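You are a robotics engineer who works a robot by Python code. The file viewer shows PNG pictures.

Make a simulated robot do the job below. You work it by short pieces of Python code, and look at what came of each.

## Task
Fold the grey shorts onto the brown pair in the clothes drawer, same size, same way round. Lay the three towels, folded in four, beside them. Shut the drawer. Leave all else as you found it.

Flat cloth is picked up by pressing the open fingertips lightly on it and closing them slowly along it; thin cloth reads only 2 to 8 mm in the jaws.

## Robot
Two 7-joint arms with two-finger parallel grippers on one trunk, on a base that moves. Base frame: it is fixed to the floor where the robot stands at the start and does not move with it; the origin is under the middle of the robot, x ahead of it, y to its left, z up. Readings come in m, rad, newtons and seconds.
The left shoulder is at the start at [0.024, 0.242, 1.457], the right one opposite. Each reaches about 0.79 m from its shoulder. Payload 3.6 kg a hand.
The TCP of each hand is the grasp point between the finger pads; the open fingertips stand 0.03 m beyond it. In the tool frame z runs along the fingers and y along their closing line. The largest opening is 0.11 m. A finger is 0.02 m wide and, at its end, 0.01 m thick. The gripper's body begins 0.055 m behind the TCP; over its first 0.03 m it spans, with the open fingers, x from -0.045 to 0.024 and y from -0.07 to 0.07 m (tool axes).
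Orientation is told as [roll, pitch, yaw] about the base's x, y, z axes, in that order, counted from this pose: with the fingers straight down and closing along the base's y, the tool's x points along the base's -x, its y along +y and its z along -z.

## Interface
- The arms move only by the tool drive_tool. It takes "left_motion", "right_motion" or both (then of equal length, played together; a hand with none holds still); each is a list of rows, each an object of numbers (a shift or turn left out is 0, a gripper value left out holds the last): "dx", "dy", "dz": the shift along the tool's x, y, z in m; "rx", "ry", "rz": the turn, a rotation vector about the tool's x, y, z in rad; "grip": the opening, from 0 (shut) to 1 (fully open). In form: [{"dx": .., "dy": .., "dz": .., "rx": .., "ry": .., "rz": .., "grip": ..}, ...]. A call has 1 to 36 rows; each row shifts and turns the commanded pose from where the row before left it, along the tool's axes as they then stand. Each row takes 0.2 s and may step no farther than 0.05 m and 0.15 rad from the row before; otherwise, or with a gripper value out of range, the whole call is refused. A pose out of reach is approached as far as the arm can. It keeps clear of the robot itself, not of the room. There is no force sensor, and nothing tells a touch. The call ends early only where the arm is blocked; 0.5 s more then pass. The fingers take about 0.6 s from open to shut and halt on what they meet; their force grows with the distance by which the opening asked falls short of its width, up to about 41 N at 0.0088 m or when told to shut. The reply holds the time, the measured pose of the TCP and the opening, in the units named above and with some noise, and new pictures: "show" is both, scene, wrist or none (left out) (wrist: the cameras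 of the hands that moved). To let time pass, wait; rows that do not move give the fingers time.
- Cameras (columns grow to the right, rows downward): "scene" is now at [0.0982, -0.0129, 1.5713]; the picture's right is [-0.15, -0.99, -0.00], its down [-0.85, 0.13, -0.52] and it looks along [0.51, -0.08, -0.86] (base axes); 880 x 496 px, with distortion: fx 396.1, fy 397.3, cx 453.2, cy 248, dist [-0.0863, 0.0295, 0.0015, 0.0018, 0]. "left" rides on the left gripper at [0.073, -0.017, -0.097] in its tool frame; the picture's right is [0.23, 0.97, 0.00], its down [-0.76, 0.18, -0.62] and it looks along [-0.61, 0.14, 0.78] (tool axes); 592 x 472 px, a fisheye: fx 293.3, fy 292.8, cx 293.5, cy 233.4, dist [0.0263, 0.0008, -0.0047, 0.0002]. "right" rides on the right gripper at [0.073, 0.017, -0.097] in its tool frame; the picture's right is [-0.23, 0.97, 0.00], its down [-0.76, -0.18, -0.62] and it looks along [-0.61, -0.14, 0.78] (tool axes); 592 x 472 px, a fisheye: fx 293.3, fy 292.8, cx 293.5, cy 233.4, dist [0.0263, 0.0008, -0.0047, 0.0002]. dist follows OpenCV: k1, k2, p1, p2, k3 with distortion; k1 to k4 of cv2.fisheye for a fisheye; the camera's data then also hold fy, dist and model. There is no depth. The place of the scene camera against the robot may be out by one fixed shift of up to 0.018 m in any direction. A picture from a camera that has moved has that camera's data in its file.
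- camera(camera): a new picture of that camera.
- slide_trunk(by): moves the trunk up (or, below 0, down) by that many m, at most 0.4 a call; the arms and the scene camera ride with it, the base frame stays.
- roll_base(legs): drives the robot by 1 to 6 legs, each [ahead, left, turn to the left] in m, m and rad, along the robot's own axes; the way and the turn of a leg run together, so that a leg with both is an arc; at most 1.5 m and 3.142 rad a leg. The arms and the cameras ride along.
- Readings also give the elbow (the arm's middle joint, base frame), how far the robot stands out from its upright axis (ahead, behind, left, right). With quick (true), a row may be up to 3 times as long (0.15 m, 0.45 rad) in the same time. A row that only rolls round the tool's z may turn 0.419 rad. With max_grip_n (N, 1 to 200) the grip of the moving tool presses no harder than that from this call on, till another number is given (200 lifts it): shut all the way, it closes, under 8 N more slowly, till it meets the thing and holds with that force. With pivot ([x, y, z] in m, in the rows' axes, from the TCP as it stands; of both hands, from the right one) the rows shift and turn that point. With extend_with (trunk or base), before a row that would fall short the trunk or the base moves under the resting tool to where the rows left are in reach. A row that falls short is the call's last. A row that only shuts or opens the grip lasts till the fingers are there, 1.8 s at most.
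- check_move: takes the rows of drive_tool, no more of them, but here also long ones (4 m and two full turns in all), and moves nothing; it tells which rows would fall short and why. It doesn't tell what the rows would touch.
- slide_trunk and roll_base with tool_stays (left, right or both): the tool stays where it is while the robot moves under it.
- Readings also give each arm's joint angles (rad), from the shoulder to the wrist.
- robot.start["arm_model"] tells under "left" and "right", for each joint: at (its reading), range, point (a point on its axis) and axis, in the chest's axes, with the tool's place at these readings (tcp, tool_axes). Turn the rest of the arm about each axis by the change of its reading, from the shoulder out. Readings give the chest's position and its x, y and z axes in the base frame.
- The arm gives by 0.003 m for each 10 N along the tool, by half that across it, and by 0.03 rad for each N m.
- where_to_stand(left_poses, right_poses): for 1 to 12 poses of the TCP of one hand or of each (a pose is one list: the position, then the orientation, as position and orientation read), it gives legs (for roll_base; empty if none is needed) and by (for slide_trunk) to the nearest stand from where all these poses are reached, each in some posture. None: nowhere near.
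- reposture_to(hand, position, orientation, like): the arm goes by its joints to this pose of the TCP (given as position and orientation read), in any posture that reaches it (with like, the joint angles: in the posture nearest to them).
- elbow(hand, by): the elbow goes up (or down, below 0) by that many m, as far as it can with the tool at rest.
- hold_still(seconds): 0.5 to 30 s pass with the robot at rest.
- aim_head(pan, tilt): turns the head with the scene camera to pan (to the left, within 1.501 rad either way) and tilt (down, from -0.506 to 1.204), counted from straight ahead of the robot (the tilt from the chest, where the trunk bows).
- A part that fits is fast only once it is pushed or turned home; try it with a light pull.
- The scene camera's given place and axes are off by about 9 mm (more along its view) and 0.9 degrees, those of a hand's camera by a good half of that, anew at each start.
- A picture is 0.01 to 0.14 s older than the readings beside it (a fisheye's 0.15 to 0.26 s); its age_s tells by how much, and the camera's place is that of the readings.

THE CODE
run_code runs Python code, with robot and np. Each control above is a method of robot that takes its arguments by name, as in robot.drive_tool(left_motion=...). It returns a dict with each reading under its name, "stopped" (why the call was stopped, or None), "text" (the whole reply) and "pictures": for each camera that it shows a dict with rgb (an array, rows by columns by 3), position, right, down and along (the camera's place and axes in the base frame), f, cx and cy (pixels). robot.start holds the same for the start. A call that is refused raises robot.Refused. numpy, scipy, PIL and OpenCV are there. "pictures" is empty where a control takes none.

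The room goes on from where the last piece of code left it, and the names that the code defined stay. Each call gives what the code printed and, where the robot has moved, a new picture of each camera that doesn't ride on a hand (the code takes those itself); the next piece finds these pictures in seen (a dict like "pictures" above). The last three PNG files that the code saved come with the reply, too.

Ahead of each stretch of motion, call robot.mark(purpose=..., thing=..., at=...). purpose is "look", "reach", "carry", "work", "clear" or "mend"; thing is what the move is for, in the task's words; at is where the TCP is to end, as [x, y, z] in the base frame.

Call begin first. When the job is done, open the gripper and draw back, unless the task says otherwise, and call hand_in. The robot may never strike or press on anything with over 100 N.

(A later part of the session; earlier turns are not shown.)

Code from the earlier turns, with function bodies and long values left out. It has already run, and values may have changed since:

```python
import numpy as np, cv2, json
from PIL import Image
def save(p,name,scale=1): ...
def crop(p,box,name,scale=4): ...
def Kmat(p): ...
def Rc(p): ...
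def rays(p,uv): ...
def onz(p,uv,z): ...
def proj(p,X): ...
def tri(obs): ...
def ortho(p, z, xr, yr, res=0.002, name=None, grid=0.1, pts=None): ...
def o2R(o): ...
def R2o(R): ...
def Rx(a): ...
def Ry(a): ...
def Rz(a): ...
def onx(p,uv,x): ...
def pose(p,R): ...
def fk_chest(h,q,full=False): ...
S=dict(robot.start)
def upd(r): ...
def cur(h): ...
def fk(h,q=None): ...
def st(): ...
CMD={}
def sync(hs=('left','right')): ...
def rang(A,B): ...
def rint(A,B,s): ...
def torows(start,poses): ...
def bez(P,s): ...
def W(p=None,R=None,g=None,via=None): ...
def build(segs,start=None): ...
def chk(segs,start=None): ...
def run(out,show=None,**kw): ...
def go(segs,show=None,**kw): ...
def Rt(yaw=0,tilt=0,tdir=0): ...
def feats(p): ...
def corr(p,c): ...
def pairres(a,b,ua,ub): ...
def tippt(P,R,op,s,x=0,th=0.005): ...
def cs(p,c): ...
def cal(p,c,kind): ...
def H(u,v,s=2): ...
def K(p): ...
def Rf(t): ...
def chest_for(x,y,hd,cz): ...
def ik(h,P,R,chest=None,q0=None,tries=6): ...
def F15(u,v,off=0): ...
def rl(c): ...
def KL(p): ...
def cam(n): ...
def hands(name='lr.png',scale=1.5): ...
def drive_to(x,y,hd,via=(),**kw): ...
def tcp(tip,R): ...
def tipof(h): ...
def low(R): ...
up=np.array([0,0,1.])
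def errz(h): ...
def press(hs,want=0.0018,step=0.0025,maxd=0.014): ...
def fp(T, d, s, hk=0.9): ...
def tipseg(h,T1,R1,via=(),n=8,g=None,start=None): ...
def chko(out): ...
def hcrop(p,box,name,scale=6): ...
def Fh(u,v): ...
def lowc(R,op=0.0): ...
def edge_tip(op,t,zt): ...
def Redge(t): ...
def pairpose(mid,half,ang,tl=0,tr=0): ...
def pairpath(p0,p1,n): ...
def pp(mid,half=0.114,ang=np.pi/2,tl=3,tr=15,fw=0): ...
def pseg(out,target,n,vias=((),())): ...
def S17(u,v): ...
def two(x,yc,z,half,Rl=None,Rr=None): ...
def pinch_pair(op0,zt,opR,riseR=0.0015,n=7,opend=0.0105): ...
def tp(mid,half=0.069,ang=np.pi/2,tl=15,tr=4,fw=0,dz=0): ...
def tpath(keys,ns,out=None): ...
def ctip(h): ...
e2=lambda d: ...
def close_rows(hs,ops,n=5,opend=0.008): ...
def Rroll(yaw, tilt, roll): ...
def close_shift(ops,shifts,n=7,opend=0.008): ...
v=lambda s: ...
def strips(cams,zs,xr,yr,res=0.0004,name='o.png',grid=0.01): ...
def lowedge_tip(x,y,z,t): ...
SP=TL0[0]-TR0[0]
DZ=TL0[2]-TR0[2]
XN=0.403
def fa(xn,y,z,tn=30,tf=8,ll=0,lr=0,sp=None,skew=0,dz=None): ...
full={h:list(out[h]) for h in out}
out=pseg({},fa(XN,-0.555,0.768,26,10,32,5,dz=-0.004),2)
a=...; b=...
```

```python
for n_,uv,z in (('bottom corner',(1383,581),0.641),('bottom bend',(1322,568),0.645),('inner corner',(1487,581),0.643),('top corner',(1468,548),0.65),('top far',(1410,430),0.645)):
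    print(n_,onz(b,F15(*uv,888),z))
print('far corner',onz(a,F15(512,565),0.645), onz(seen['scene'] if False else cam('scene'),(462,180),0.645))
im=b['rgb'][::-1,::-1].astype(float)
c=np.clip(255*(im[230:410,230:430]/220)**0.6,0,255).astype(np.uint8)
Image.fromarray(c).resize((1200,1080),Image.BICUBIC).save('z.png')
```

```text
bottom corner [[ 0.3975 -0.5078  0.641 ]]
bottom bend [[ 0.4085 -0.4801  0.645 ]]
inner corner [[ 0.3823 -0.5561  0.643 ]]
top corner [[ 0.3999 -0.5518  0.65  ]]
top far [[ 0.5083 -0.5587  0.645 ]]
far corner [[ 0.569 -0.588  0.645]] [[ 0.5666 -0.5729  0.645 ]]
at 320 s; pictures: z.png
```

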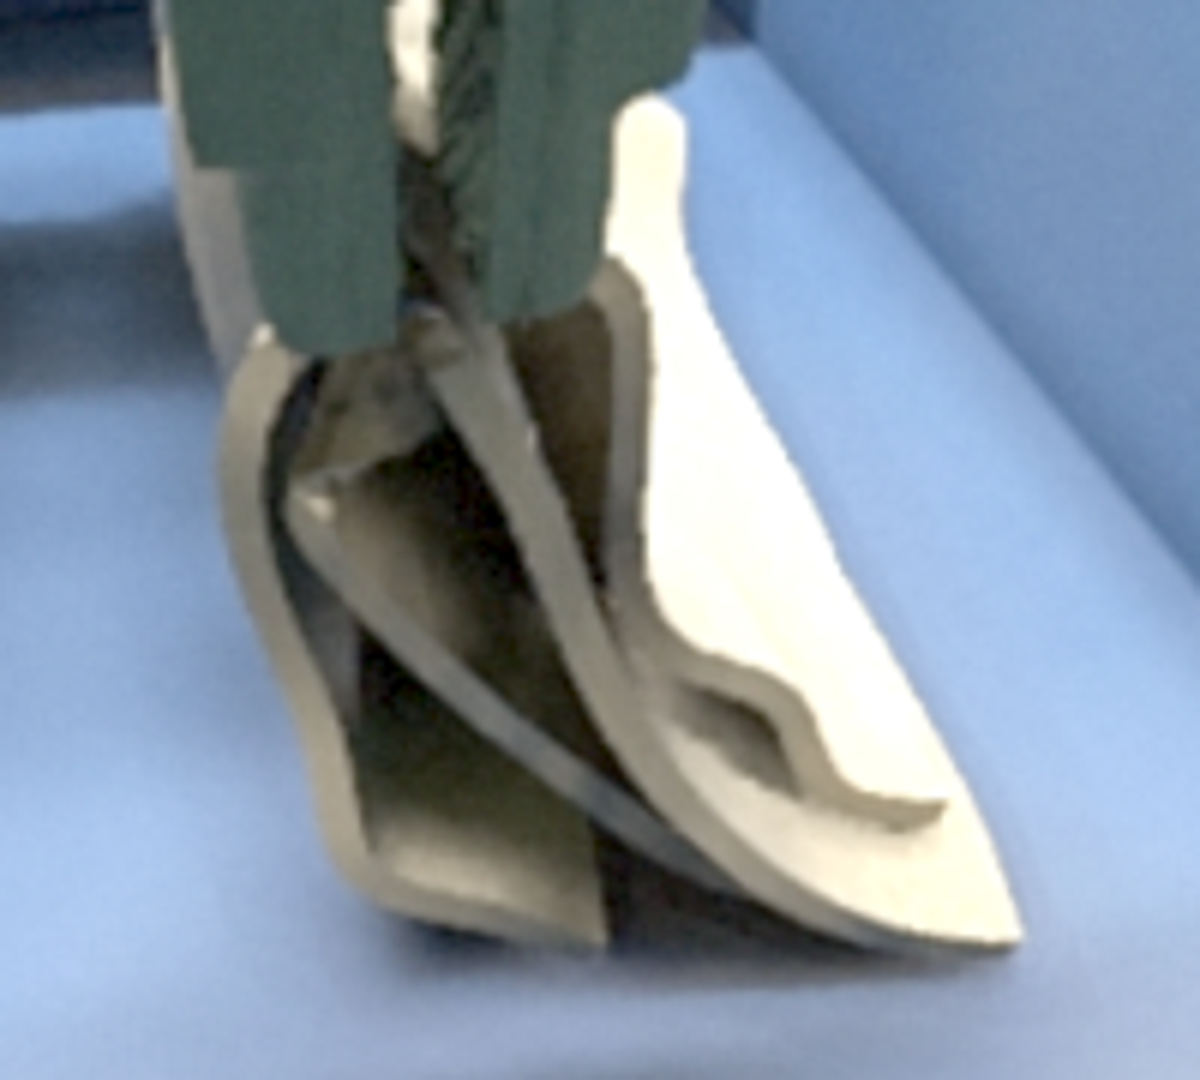

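```python
robot.mark(purpose='mend',thing='cream towel, line up its layers',at=[XN,-0.59,0.815])
out=pseg({},fa(XN,-0.591,0.788,26,10,32,5,dz=-0.002),6,([np.array([XN+SP,-0.51,0.80])],[np.array([XN,-0.51,0.80])]))
if chko(out):
    run(out); a,b=hands()
```

```text
chk n=6: every row is in reach
left at [ 0.5517 -0.5751  0.8097] err [ 0.0004  0.0002 -0.0014] ang 0.003 open 0.0037
right at [ 0.3892 -0.5897  0.815 ] err [-0.0006 -0.0011  0.0001] ang 0.004 open 0.0056
at 322 s; pictures: scene, lr.png
```

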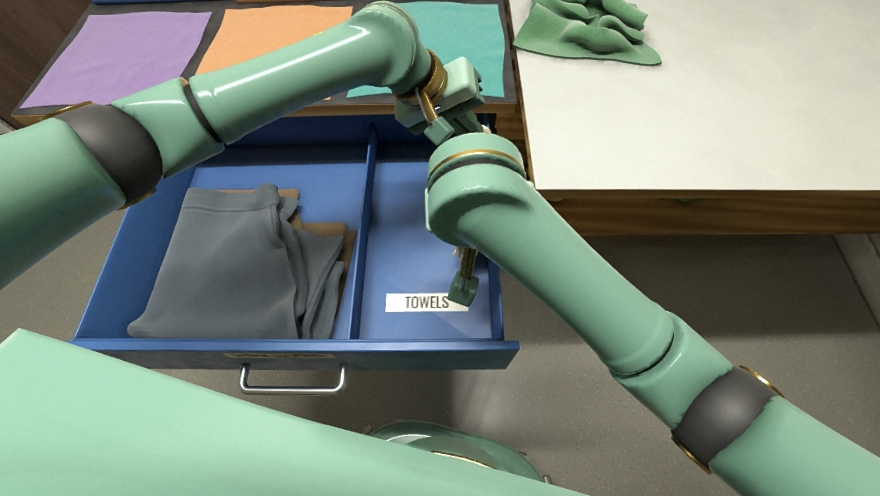

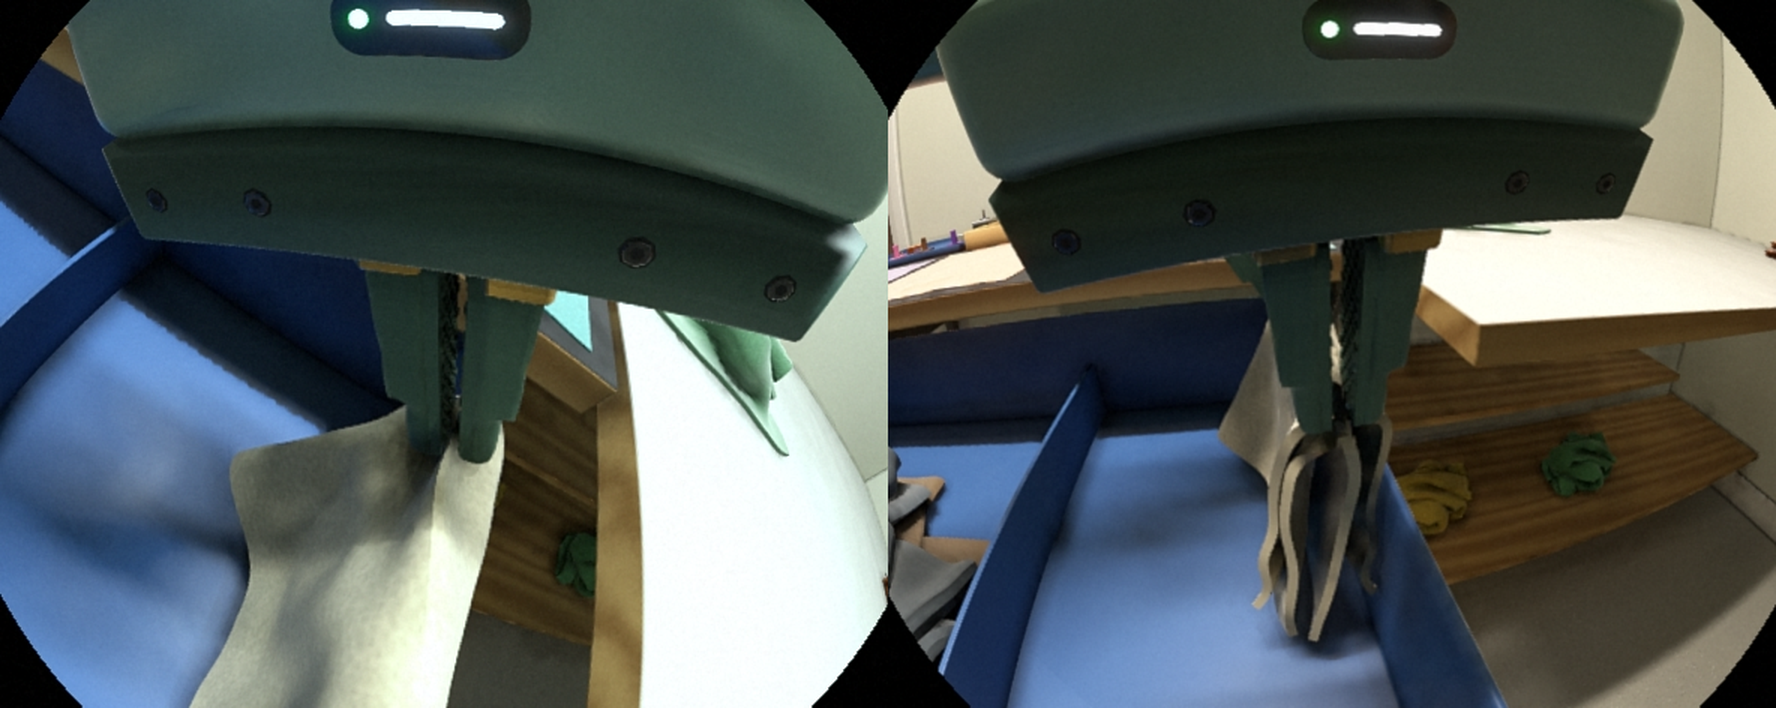

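```python
def comb_path(y0=-0.355):
    o=pseg({},fa(XN,y0,0.835,26,10,-20,-15,dz=0),10,([np.array([XN+SP,-0.54,0.88]),np.array([XN+SP,-0.38,0.87])],[np.array([XN,-0.54,0.88]),np.array([XN,-0.38,0.87])]))
    n1=len(o['left'])
    pseg(o,fa(XN,-0.372,0.803,26,10,-22,-15,dz=-0.004),2)
    pseg(o,fa(XN,-0.41,0.782,25,10,-22,-15,dz=-0.004),2)
    pseg(o,fa(XN,-0.46,0.752,24,10,-20,-15,dz=-0.004),2); n2=len(o['left'])
    pseg(o,fa(XN,-0.50,0.72,23,10,-16,-12,dz=-0.002),2)
    pseg(o,fa(XN,-0.545,0.697,22,10,-10,-10,dz=0),2)
    return o,n1,n2
o,n1,n2=comb_path(); chko(o)
```

```text
chk n=20: right hand would fall short: row 10 (row 10: joint 2 at its end (1 is at the shoulder); short by 0.011 m and 0.035 rad; another posture of the arm reaches the last pose; with extend_with the robot looks for a place from which the rows are in reach)
at 324 s; pictures: scene
```

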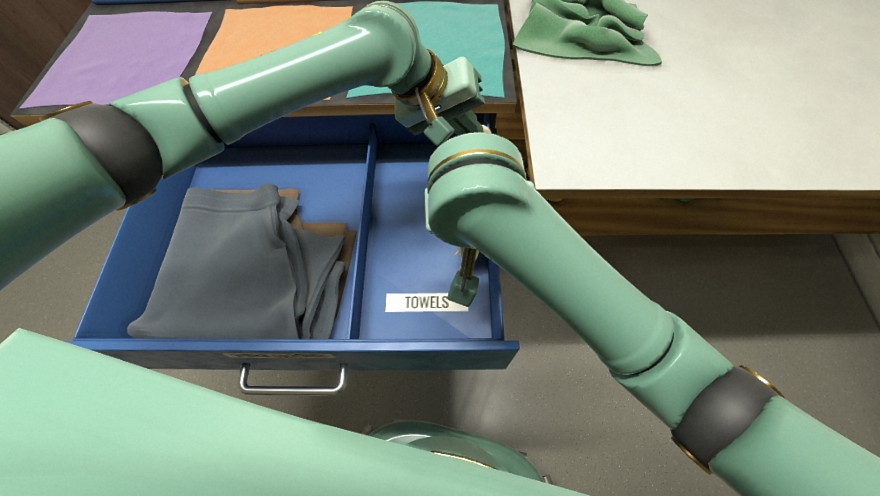

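```python
def comb_path(y0=-0.357):
    o=pseg({},fa(XN,y0,0.835,26,10,-22,-24,dz=0),10,([np.array([XN+SP,-0.54,0.88]),np.array([XN+SP,-0.38,0.87])],[np.array([XN,-0.54,0.88]),np.array([XN,-0.38,0.87])]))
    n1=len(o['left'])
    pseg(o,fa(XN,-0.372,0.803,26,10,-22,-24,dz=-0.004),2)
    pseg(o,fa(XN,-0.41,0.782,25,10,-22,-22,dz=-0.004),2)
    pseg(o,fa(XN,-0.46,0.752,24,10,-20,-20,dz=-0.004),2); n2=len(o['left'])
    pseg(o,fa(XN,-0.50,0.72,23,10,-16,-16,dz=-0.002),2)
    pseg(o,fa(XN,-0.545,0.697,22,10,-10,-10,dz=0),2)
    return o,n1,n2
o,n1,n2=comb_path()
sub=lambda o,i,j:{h:o[h][i:j] for h in o}
if chko(o):
    robot.mark(purpose='carry',thing='cream towel, draw it over the divider',at=[XN,-0.46,0.78])
    run(sub(o,0,n1+2)); a,b=hands()
```

```text
chk n=20: every row is in reach
left at [ 0.5517 -0.3836  0.8253] err [ 0.0004 -0.0005 -0.0011] ang 0.009 open 0.0037
right at [ 0.3895 -0.3847  0.8273] err [-0.0003 -0.0017 -0.0003] ang 0.010 open 0.0056
at 327 s; pictures: scene, lr.png
```

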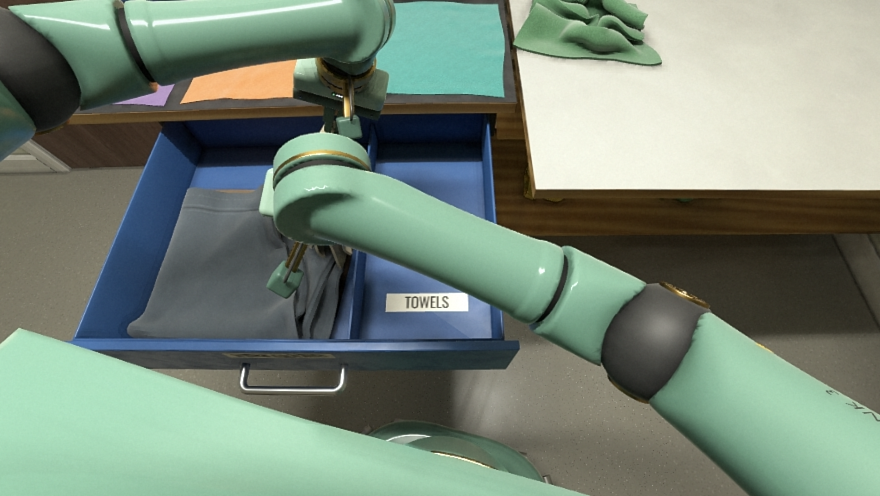

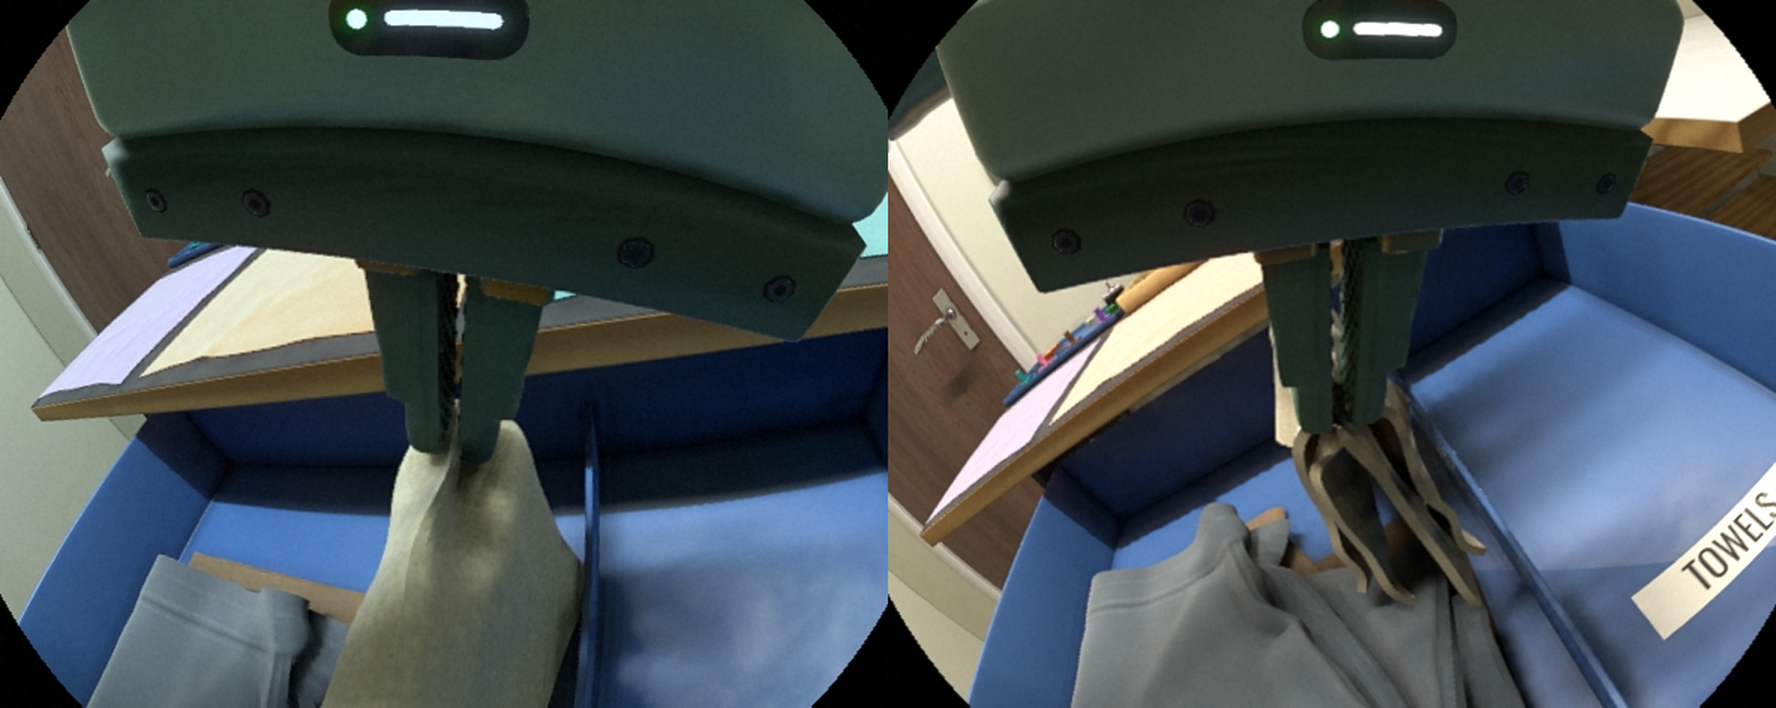

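```python
run(sub(o,n1+2,n2+1)); a,b=hands()
```

```text
left at [ 0.5517 -0.4889  0.7596] err [ 0.0004  0.0002 -0.0015] ang 0.006 open 0.0037
right at [ 0.3903 -0.4902  0.7618] err [-0.0007 -0.0017 -0.0004] ang 0.004 open 0.0052
at 329 s; pictures: scene, lr.png
```

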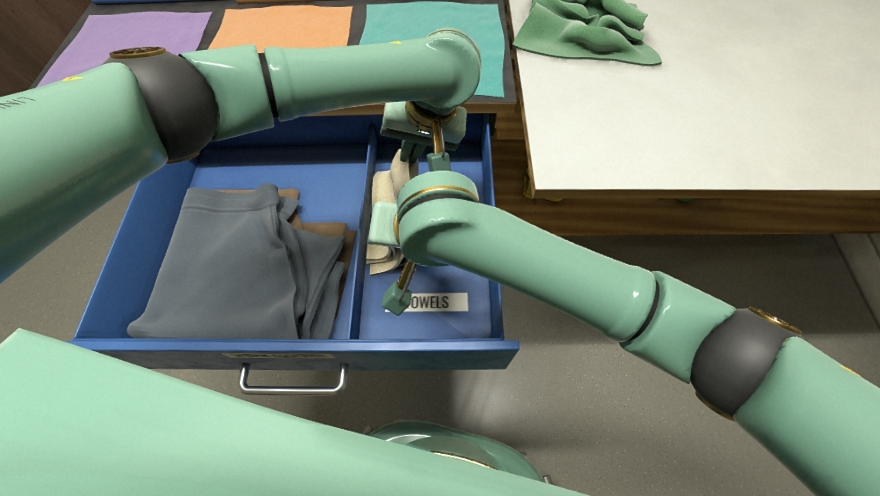

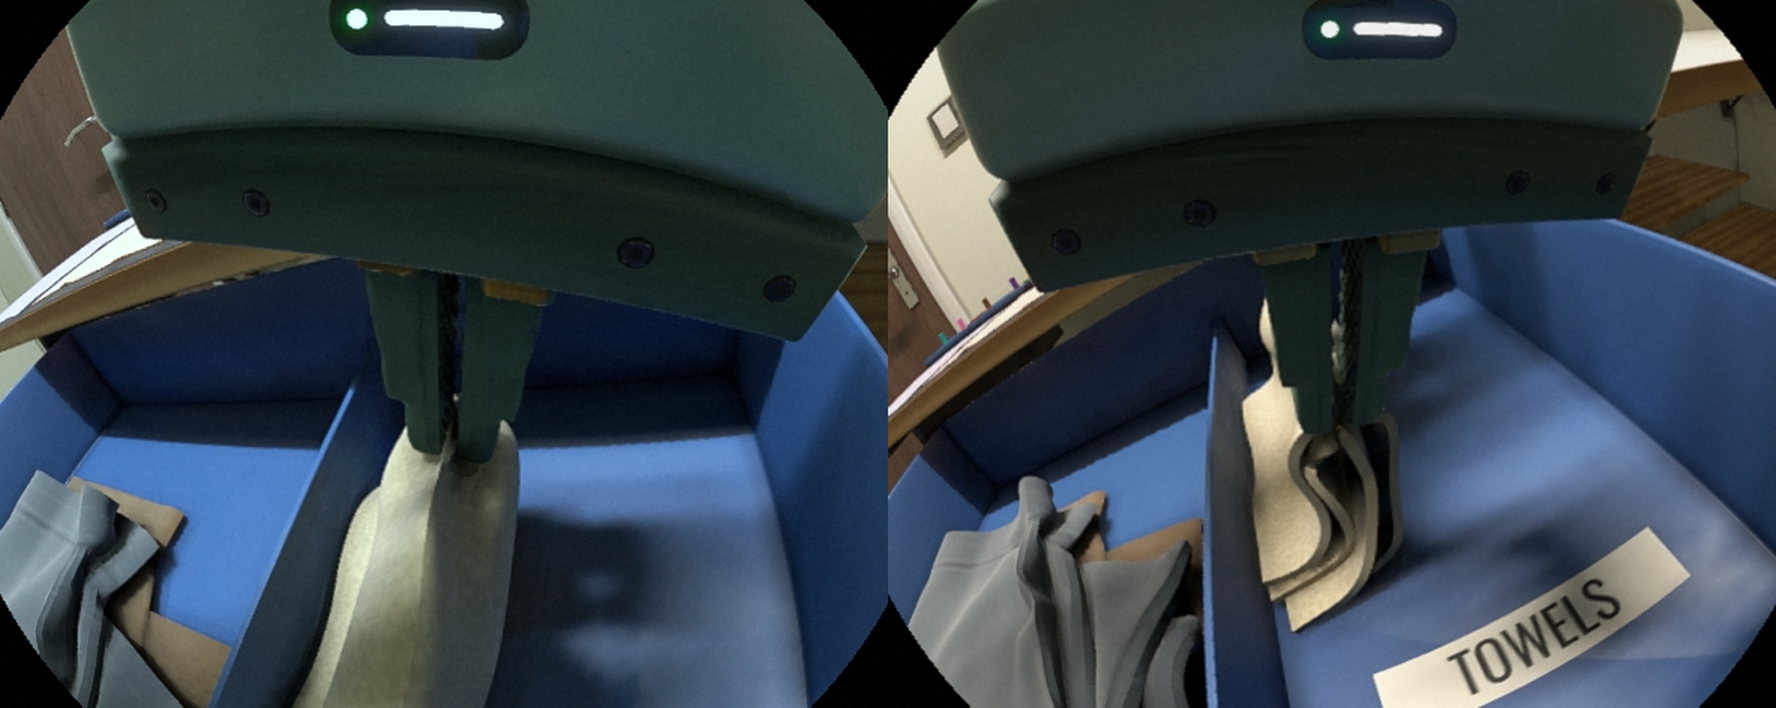

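```python
import itertools
def grip_pts(h,T,R,op=0.006):
    P=[]
    def box(xs,ys,bs,n=(4,9,3)):
        for x,y,b_ in itertools.product(np.linspace(*xs,n[0]),np.linspace(*ys,n[1]),np.linspace(*bs,n[2])): P.append((x,y,-b_))
    box((-0.045,0.024),(-0.07,0.07),(0.085,0.115),(8,15,3)); box((-0.035,0.035),(-0.076,0.076),(0.115,0.15),(5,15,3)); box((-0.065,0.045),(-0.03,0.03),(0.13,0.2))
    box((-0.01,0.01),(op/2,op/2+0.011),(0,0.02),(2,2,2)); box((-0.01,0.01),(-op/2-0.011,-op/2),(0,0.02),(2,2,2))
    box((-0.01,0.01),(op/2,op/2+0.02),(0.02,0.085),(2,2,7)); box((-0.01,0.01),(-op/2-0.02,-op/2),(0.02,0.085),(2,2,7))
    s=-0.017 if h=='left' else 0.017
    for u,v,w in itertools.product((-0.02,0,0.02),(-0.022,0.022),(0,0.018,0.036)):
        P.append((0.073+0.78*u+0.61*w,s+v,-0.127+0.61*u-0.78*w))
    return np.array(T)+np.array(P)@R.T
OBS=dict(wall=((0.24,0.66),(-0.622,-0.609),(0.6,0.763)),front=((0.22,0.246),(-0.64,0.0),(0.6,0.772)),bench=((0.603,1.2),(-0.665,0.3),(0.765,0.808)),
         divider=((0.24,0.66),(-0.411,-0.397),(0.6,0.713)),table=((0.445,1.15),(-2,-0.666),(0.765,0.80)))
def clear(pair,op=0.006):
    res={}
    for h,(T,R) in zip(('left','right'),pair):
        P=grip_pts(h,T,R,op)
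        for k,B in OBS.items():
            B=np.array(B); d=np.maximum(B[:,0]-P,P-B[:,1]); dd=np.where((d>0).any(1),np.linalg.norm(d.clip(0),axis=1),d.max(1)).min()
            if dd<0.03: res[h[0]+'-'+k]=round(float(dd),4)
    return res
print('now',clear(((ctip('left'),CMD['left'][1]),(ctip('right'),CMD['right'][1]))))
for y,z,l,tn in[(-0.525,0.69,0,22),(-0.52,0.70,-10,22),(-0.525,0.70,-8,22),(-0.53,0.705,-12,22),(-0.53,0.695,-4,21),(-0.52,0.685,-6,21)]:
    print(y,z,l,clear(fa(XN,y,z,tn,10,l,l,dz=0),0.03))
```

```text
now {'l-bench': 0.0169}
-0.525 0.69 0 {'l-wall': 0.0155, 'l-bench': 0.0169, 'r-wall': 0.014, 'r-front': 0.0091}
-0.52 0.7 -10 {'l-wall': 0.007, 'l-bench': 0.0169, 'r-wall': 0.0067, 'r-front': 0.0168}
-0.525 0.7 -8 {'l-wall': 0.007, 'l-bench': 0.0169, 'r-wall': 0.0045, 'r-front': 0.0175}
-0.53 0.705 -12 {'l-wall': 0.0052, 'l-bench': 0.0169, 'r-wall': -0.004, 'r-front': 0.0205}
-0.53 0.695 -4 {'l-wall': 0.0074, 'l-bench': 0.0169, 'r-wall': 0.0042, 'r-front': 0.0164}
-0.52 0.685 -6 {'l-wall': 0.0104, 'l-bench': 0.0134, 'r-wall': 0.0091, 'r-front': 0.0063}
at 329 s; pictures: none, as the robot has not moved
```

```python
robot.mark(purpose='carry',thing='cream towel, lay it in the drawer',at=[XN-0.011,-0.527,0.72])
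out=pseg({},fa(XN,-0.505,0.718,23,10,-11,-11,dz=-0.002),2)
pseg(out,fa(XN,-0.527,0.692,22,10,-2,-2,dz=0),3)
if chko(out):
    run(out); a,b=hands()
```

```text
chk n=5: every row is in reach
left at [ 0.552  -0.5277  0.7209] err [ 0.0007  0.0003 -0.0006] ang 0.009 open 0.0037
right at [ 0.3903 -0.5296  0.72  ] err [-0.0015 -0.0016  0.0002] ang 0.004 open 0.0052
at 331 s; pictures: scene, lr.png
```

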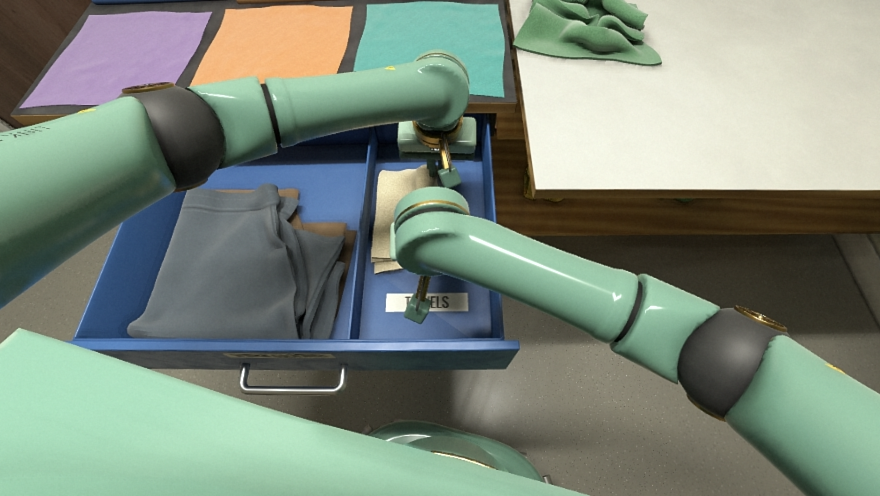

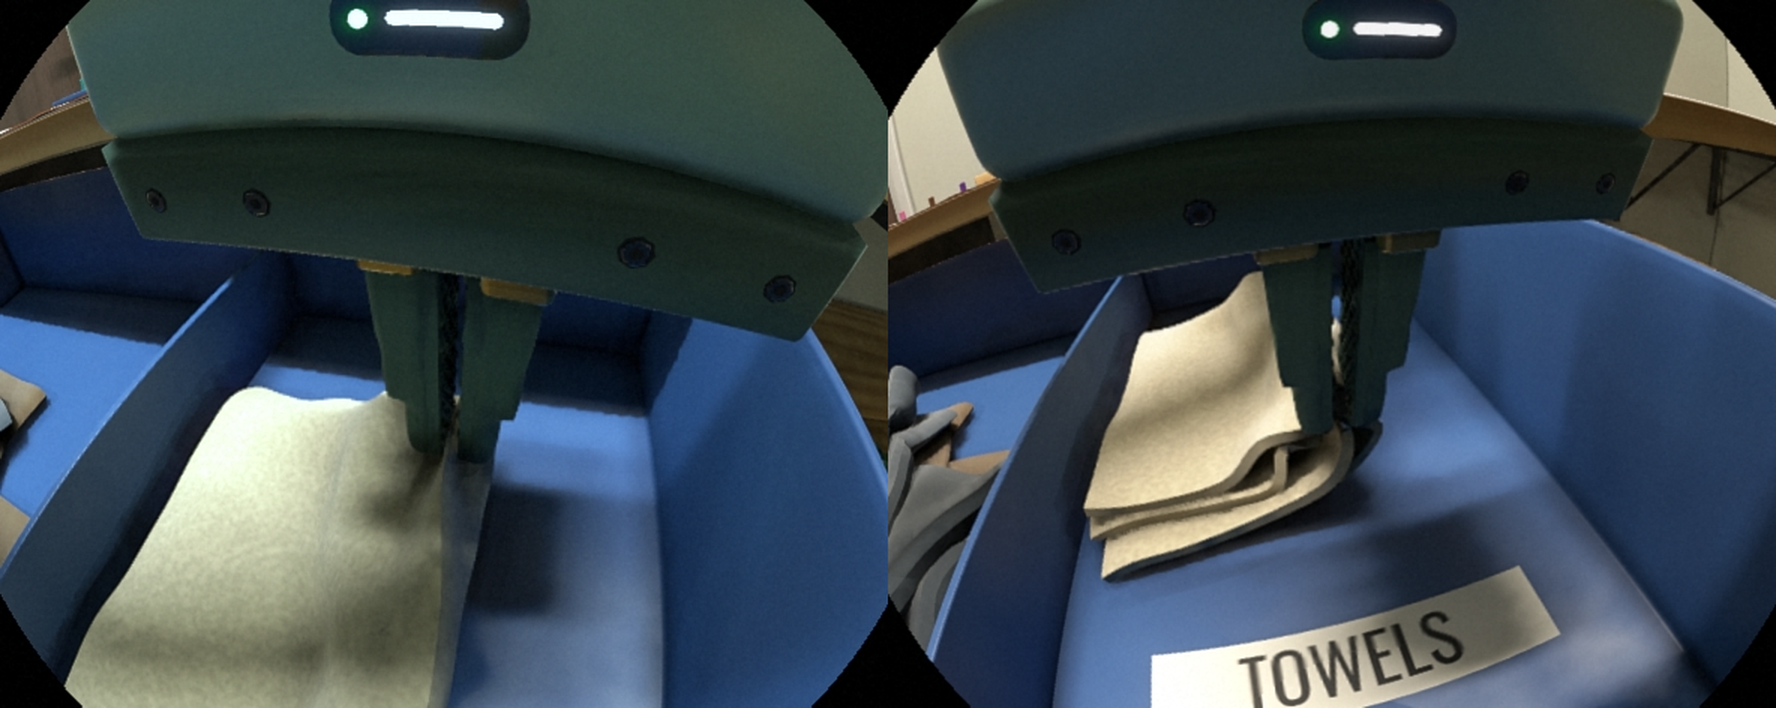

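```python
robot.mark(purpose='clear',thing='cream towel',at=[XN-0.011,-0.53,0.86])
out={h:[(CMD[h][0],CMD[h][1],0.046/0.11),(CMD[h][0],CMD[h][1],None)] for h in('left','right')}
pseg(out,fa(XN-0.005,-0.532,0.80,21,10,0,0,dz=0),4)
run(out); a,b=hands()
```

```text
left at [ 0.5467 -0.532   0.8281] err [ 0.0004  0.     -0.0014] ang 0.004 open 0.0462
right at [ 0.3875 -0.5332  0.8278] err [ 0.0003 -0.0012 -0.0002] ang 0.005 open 0.0459
at 333 s; pictures: scene, lr.png
```

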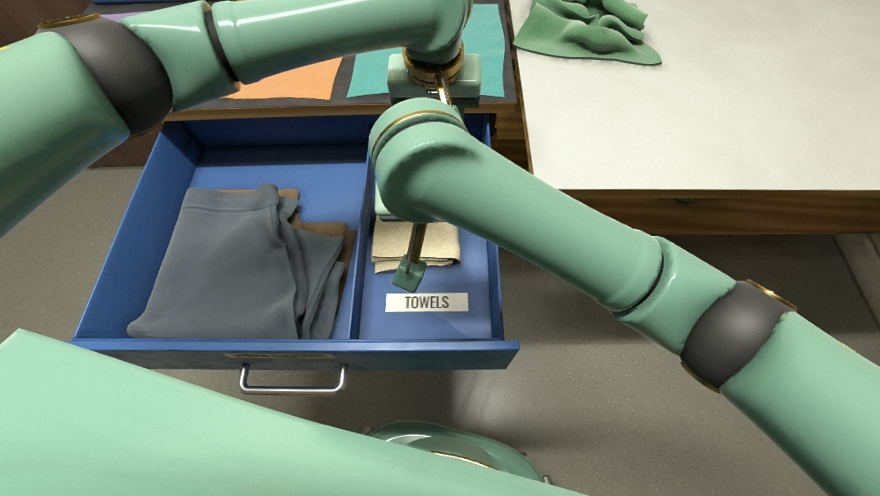

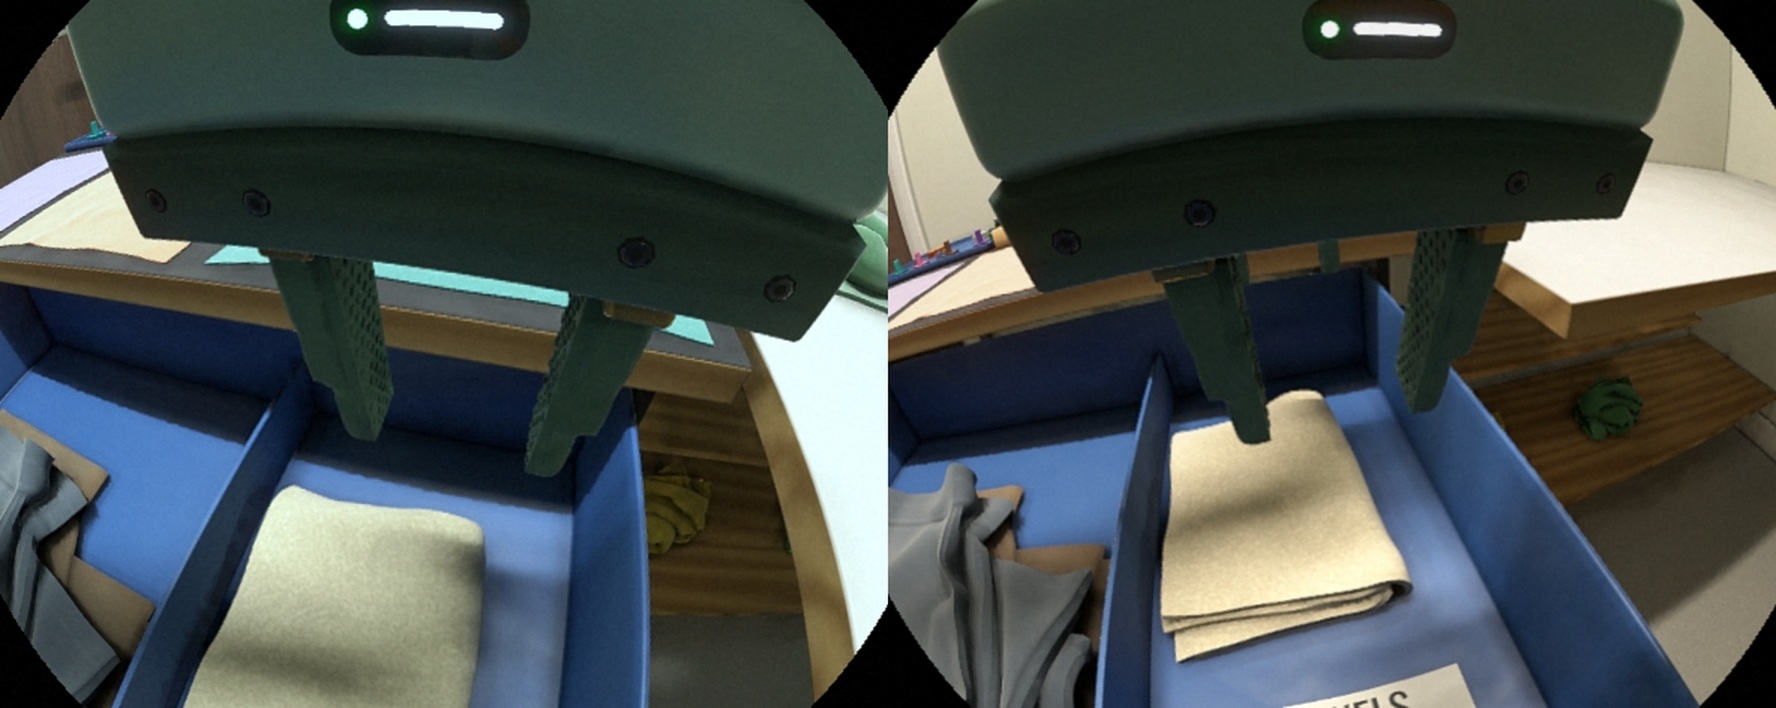

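```python
def ride(T,R,Bfrom,Bto):
    Q=Rz(Bto[2]-Bfrom[2]); d=np.array([T[0]-Bfrom[0],T[1]-Bfrom[1],T[2]])
    return Q@d+[Bto[0],Bto[1],0],Q@R
BT=(0.25,-0.91,-0.12); B0=S['robot x, y, heading']
tl=ride([0.735,-0.685,0.90],Rt(np.radians(-8),np.radians(6),0),BT,B0); tr=ride([0.70,-0.878,0.90],Rt(np.radians(-4),np.radians(6),0),BT,B0); print(tl[0],tr[0])
robot.mark(purpose='reach',thing='green towel, near corners',at=[0.72,-0.78,0.93])
out=pseg({},(tl,tr),6,([np.array([0.55,-0.46,0.88])],[np.array([0.39,-0.57,0.88])]))
if chko(out):
    run(out)
    drive_to(*BT,via=[(-0.02,-0.84,-0.14)])
    upd(robot.aim_head(pan=0.2,tilt=0.75)); sync()
    a,b=hands(); p=cam('scene'); st()
    strips([a,b],[0.797],(0.66,0.84),(-0.95,-0.62),res=0.0004,grid=0.02)
```

```text
[ 0.4727 -0.3681  0.9   ] [ 0.4141 -0.5553  0.9   ]
chk n=6: every row is in reach
left at [ 0.4697 -0.3677  0.9289] err [ 0.0001  0.     -0.0009] ang 0.005 open 0.0462
right at [ 0.4111 -0.5561  0.93  ] err [ 0.0001 -0.0012  0.0002] ang 0.003 open 0.0459
[] base [0.2462, -0.915, -0.131]
left [ 0.7291 -0.6979  0.9287] [ 0.019 -0.103 -0.154] open 0.0462 q [ 1.39  1.07 -1.26  2.1   1.97 -1.96  1.61] elb [ 0.56 -0.45  1.1 ]
right [ 0.691  -0.8917  0.9293] [ 0.007 -0.101 -0.084] open 0.0459 q [ 1.34 -0.06 -1.24  1.57  1.94 -2.4   2.32] elb [ 0.59 -1.16  1.04]
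t 341.3 base [0.2461, -0.915, -0.131] chest [0.3092, -0.9235, 1.1559] [0.9754, -0.1313, -0.1772] out [0.49, 0.31, 0.57, 0.3] trunk [-0.269, 0.494]
at 341 s; pictures: scene, lr.png, o.png
```

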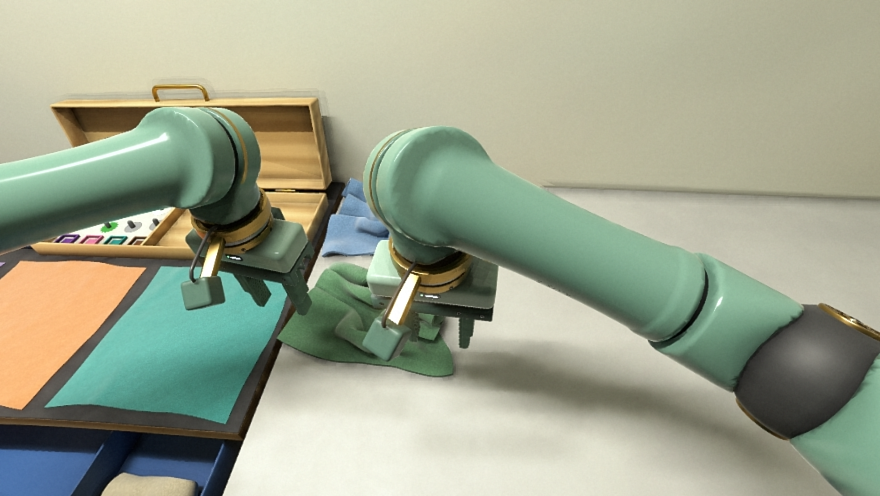

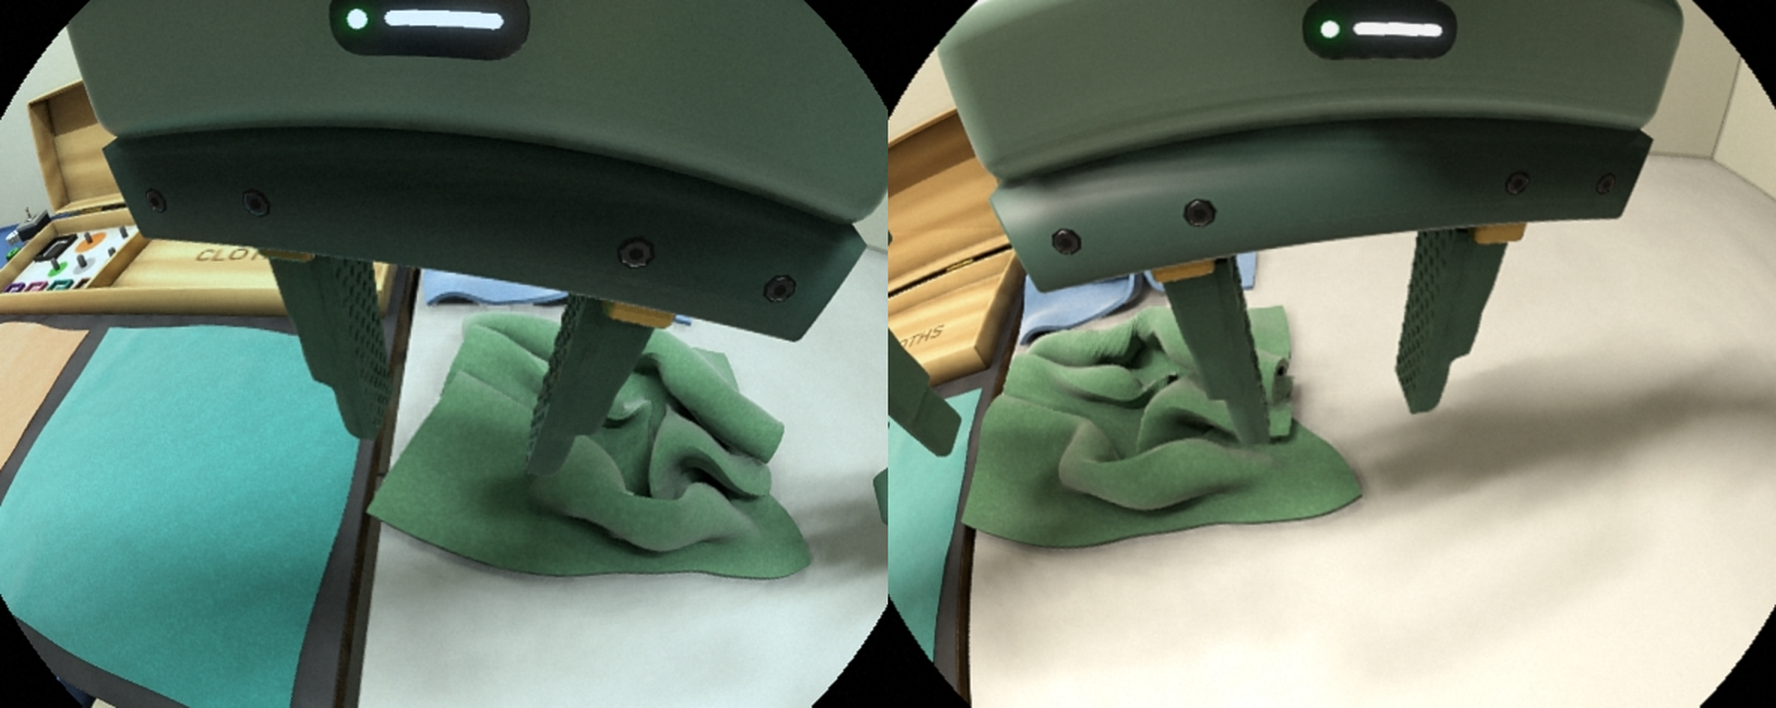

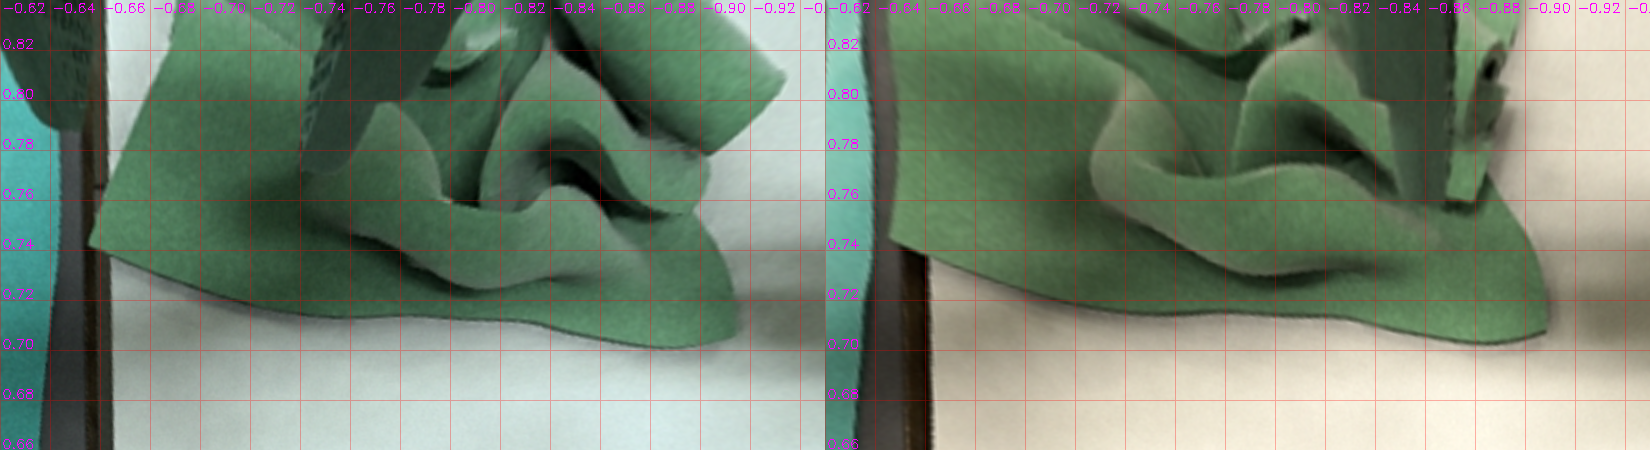

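```python
RL=Rt(np.radians(-20),np.radians(5),np.radians(-20)); RR=Rt(0,np.radians(5),0)
TL=np.array([0.742,-0.695,0.8055]); TR=np.array([0.7175,-0.879,0.8025])
robot.mark(purpose='reach',thing='green towel, near corners',at=[0.73,-0.785,0.834])
out=pseg({},((TL+up*0.006,RL),(TR+up*0.006,RR)),4,([TL+up*0.05],[TR+up*0.05]))
pseg(out,((TL,RL),(TR,RR)),1)
if chko(out):
    run(out); press(['left','right'],want=0.0014); a,b=hands()
```

```text
chk n=5: every row is in reach
left at [ 0.7396 -0.6945  0.8365] err [ 0.0001 -0.0004  0.0011] ang 0.003 open 0.0459
right at [ 0.7148 -0.879   0.8335] err [-0.0001  0.      0.0011] ang 0.004 open 0.0459
left at [ 0.7397 -0.6945  0.8362] err [ 0.0002 -0.0004  0.0019] ang 0.004 open 0.0459
right at [ 0.715  -0.8788  0.8331] err [0.0001 0.0002 0.0018] ang 0.006 open 0.0459
contact {'left': (np.float64(0.0019), np.float64(0.8054)), 'right': (np.float64(0.0018), np.float64(0.8023))}
at 343 s; pictures: scene, lr.png
```

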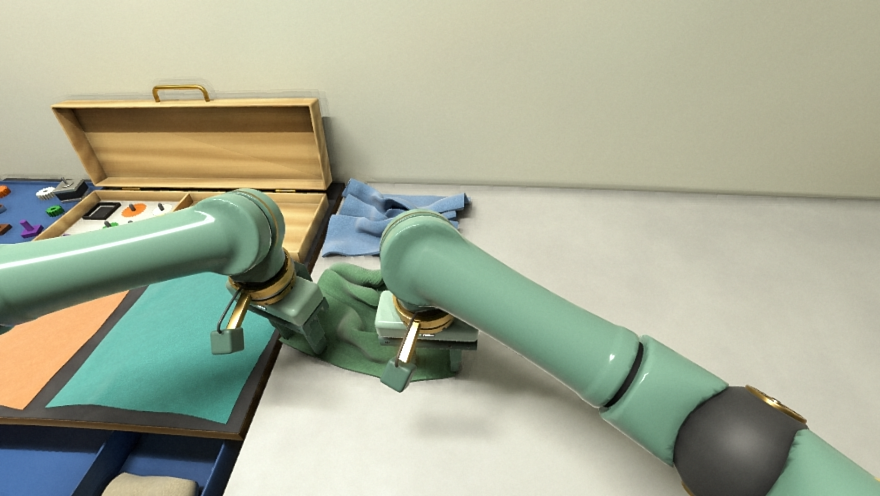

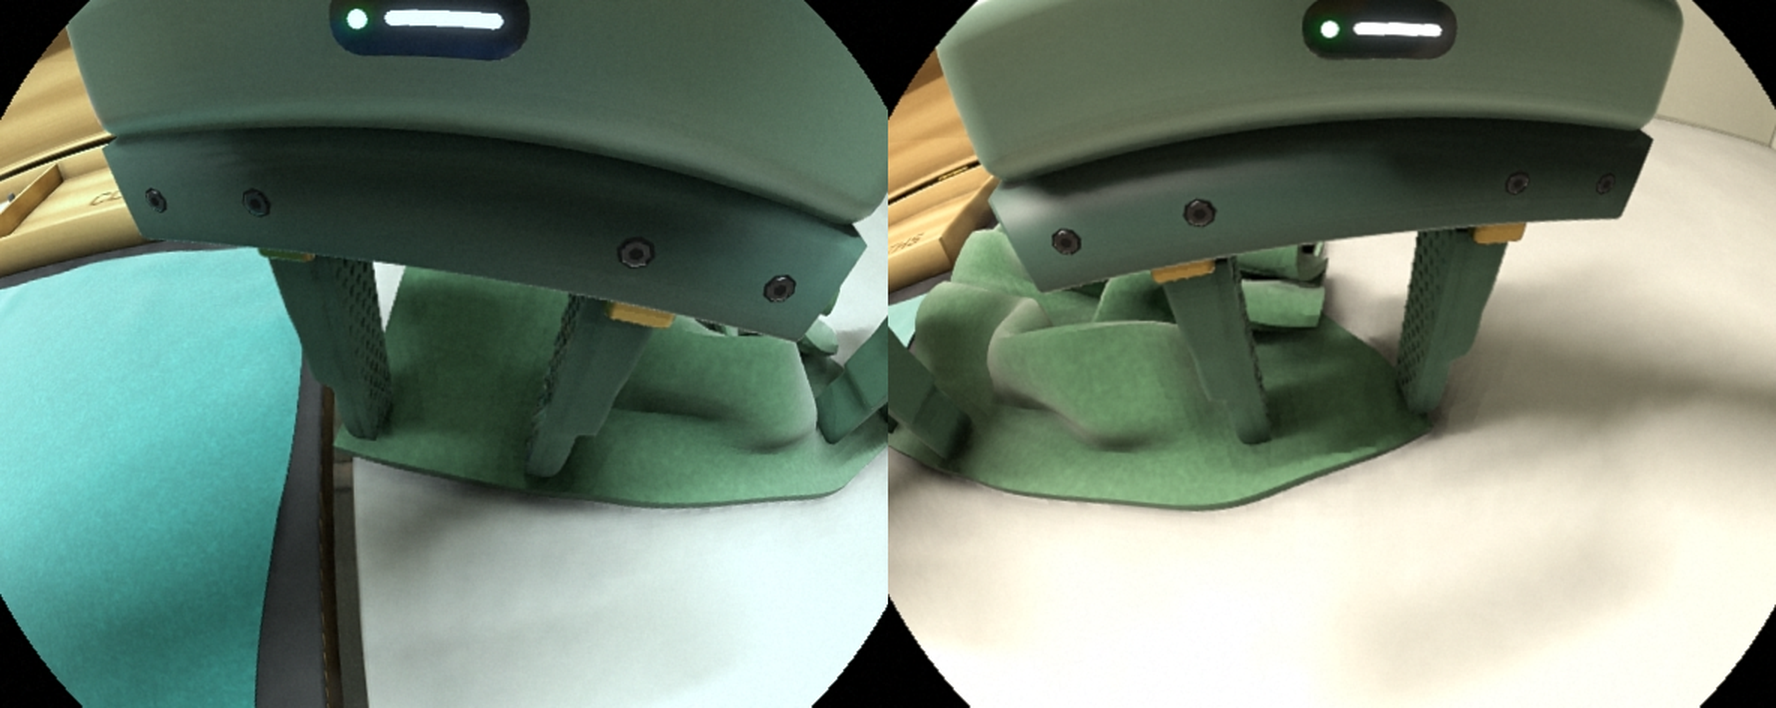

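```python
robot.mark(purpose='work',thing='green towel, pinch the corners',at=[0.73,-0.785,0.834])
out=close_shift(dict(left=0.046,right=0.046),dict(left=0.011*e2(-110),right=[0,0.011,0]))
if chko(out):
    run(out); a,b=hands()
```

```text
chk n=8: every row is in reach
left at [ 0.7357 -0.705   0.8362] err [-0.0001 -0.0006  0.0019] ang 0.003 open 0.0041
right at [ 0.7145 -0.8677  0.8333] err [-0.0004  0.0003  0.002 ] ang 0.004 open 0.0044
at 345 s; pictures: scene, lr.png
```

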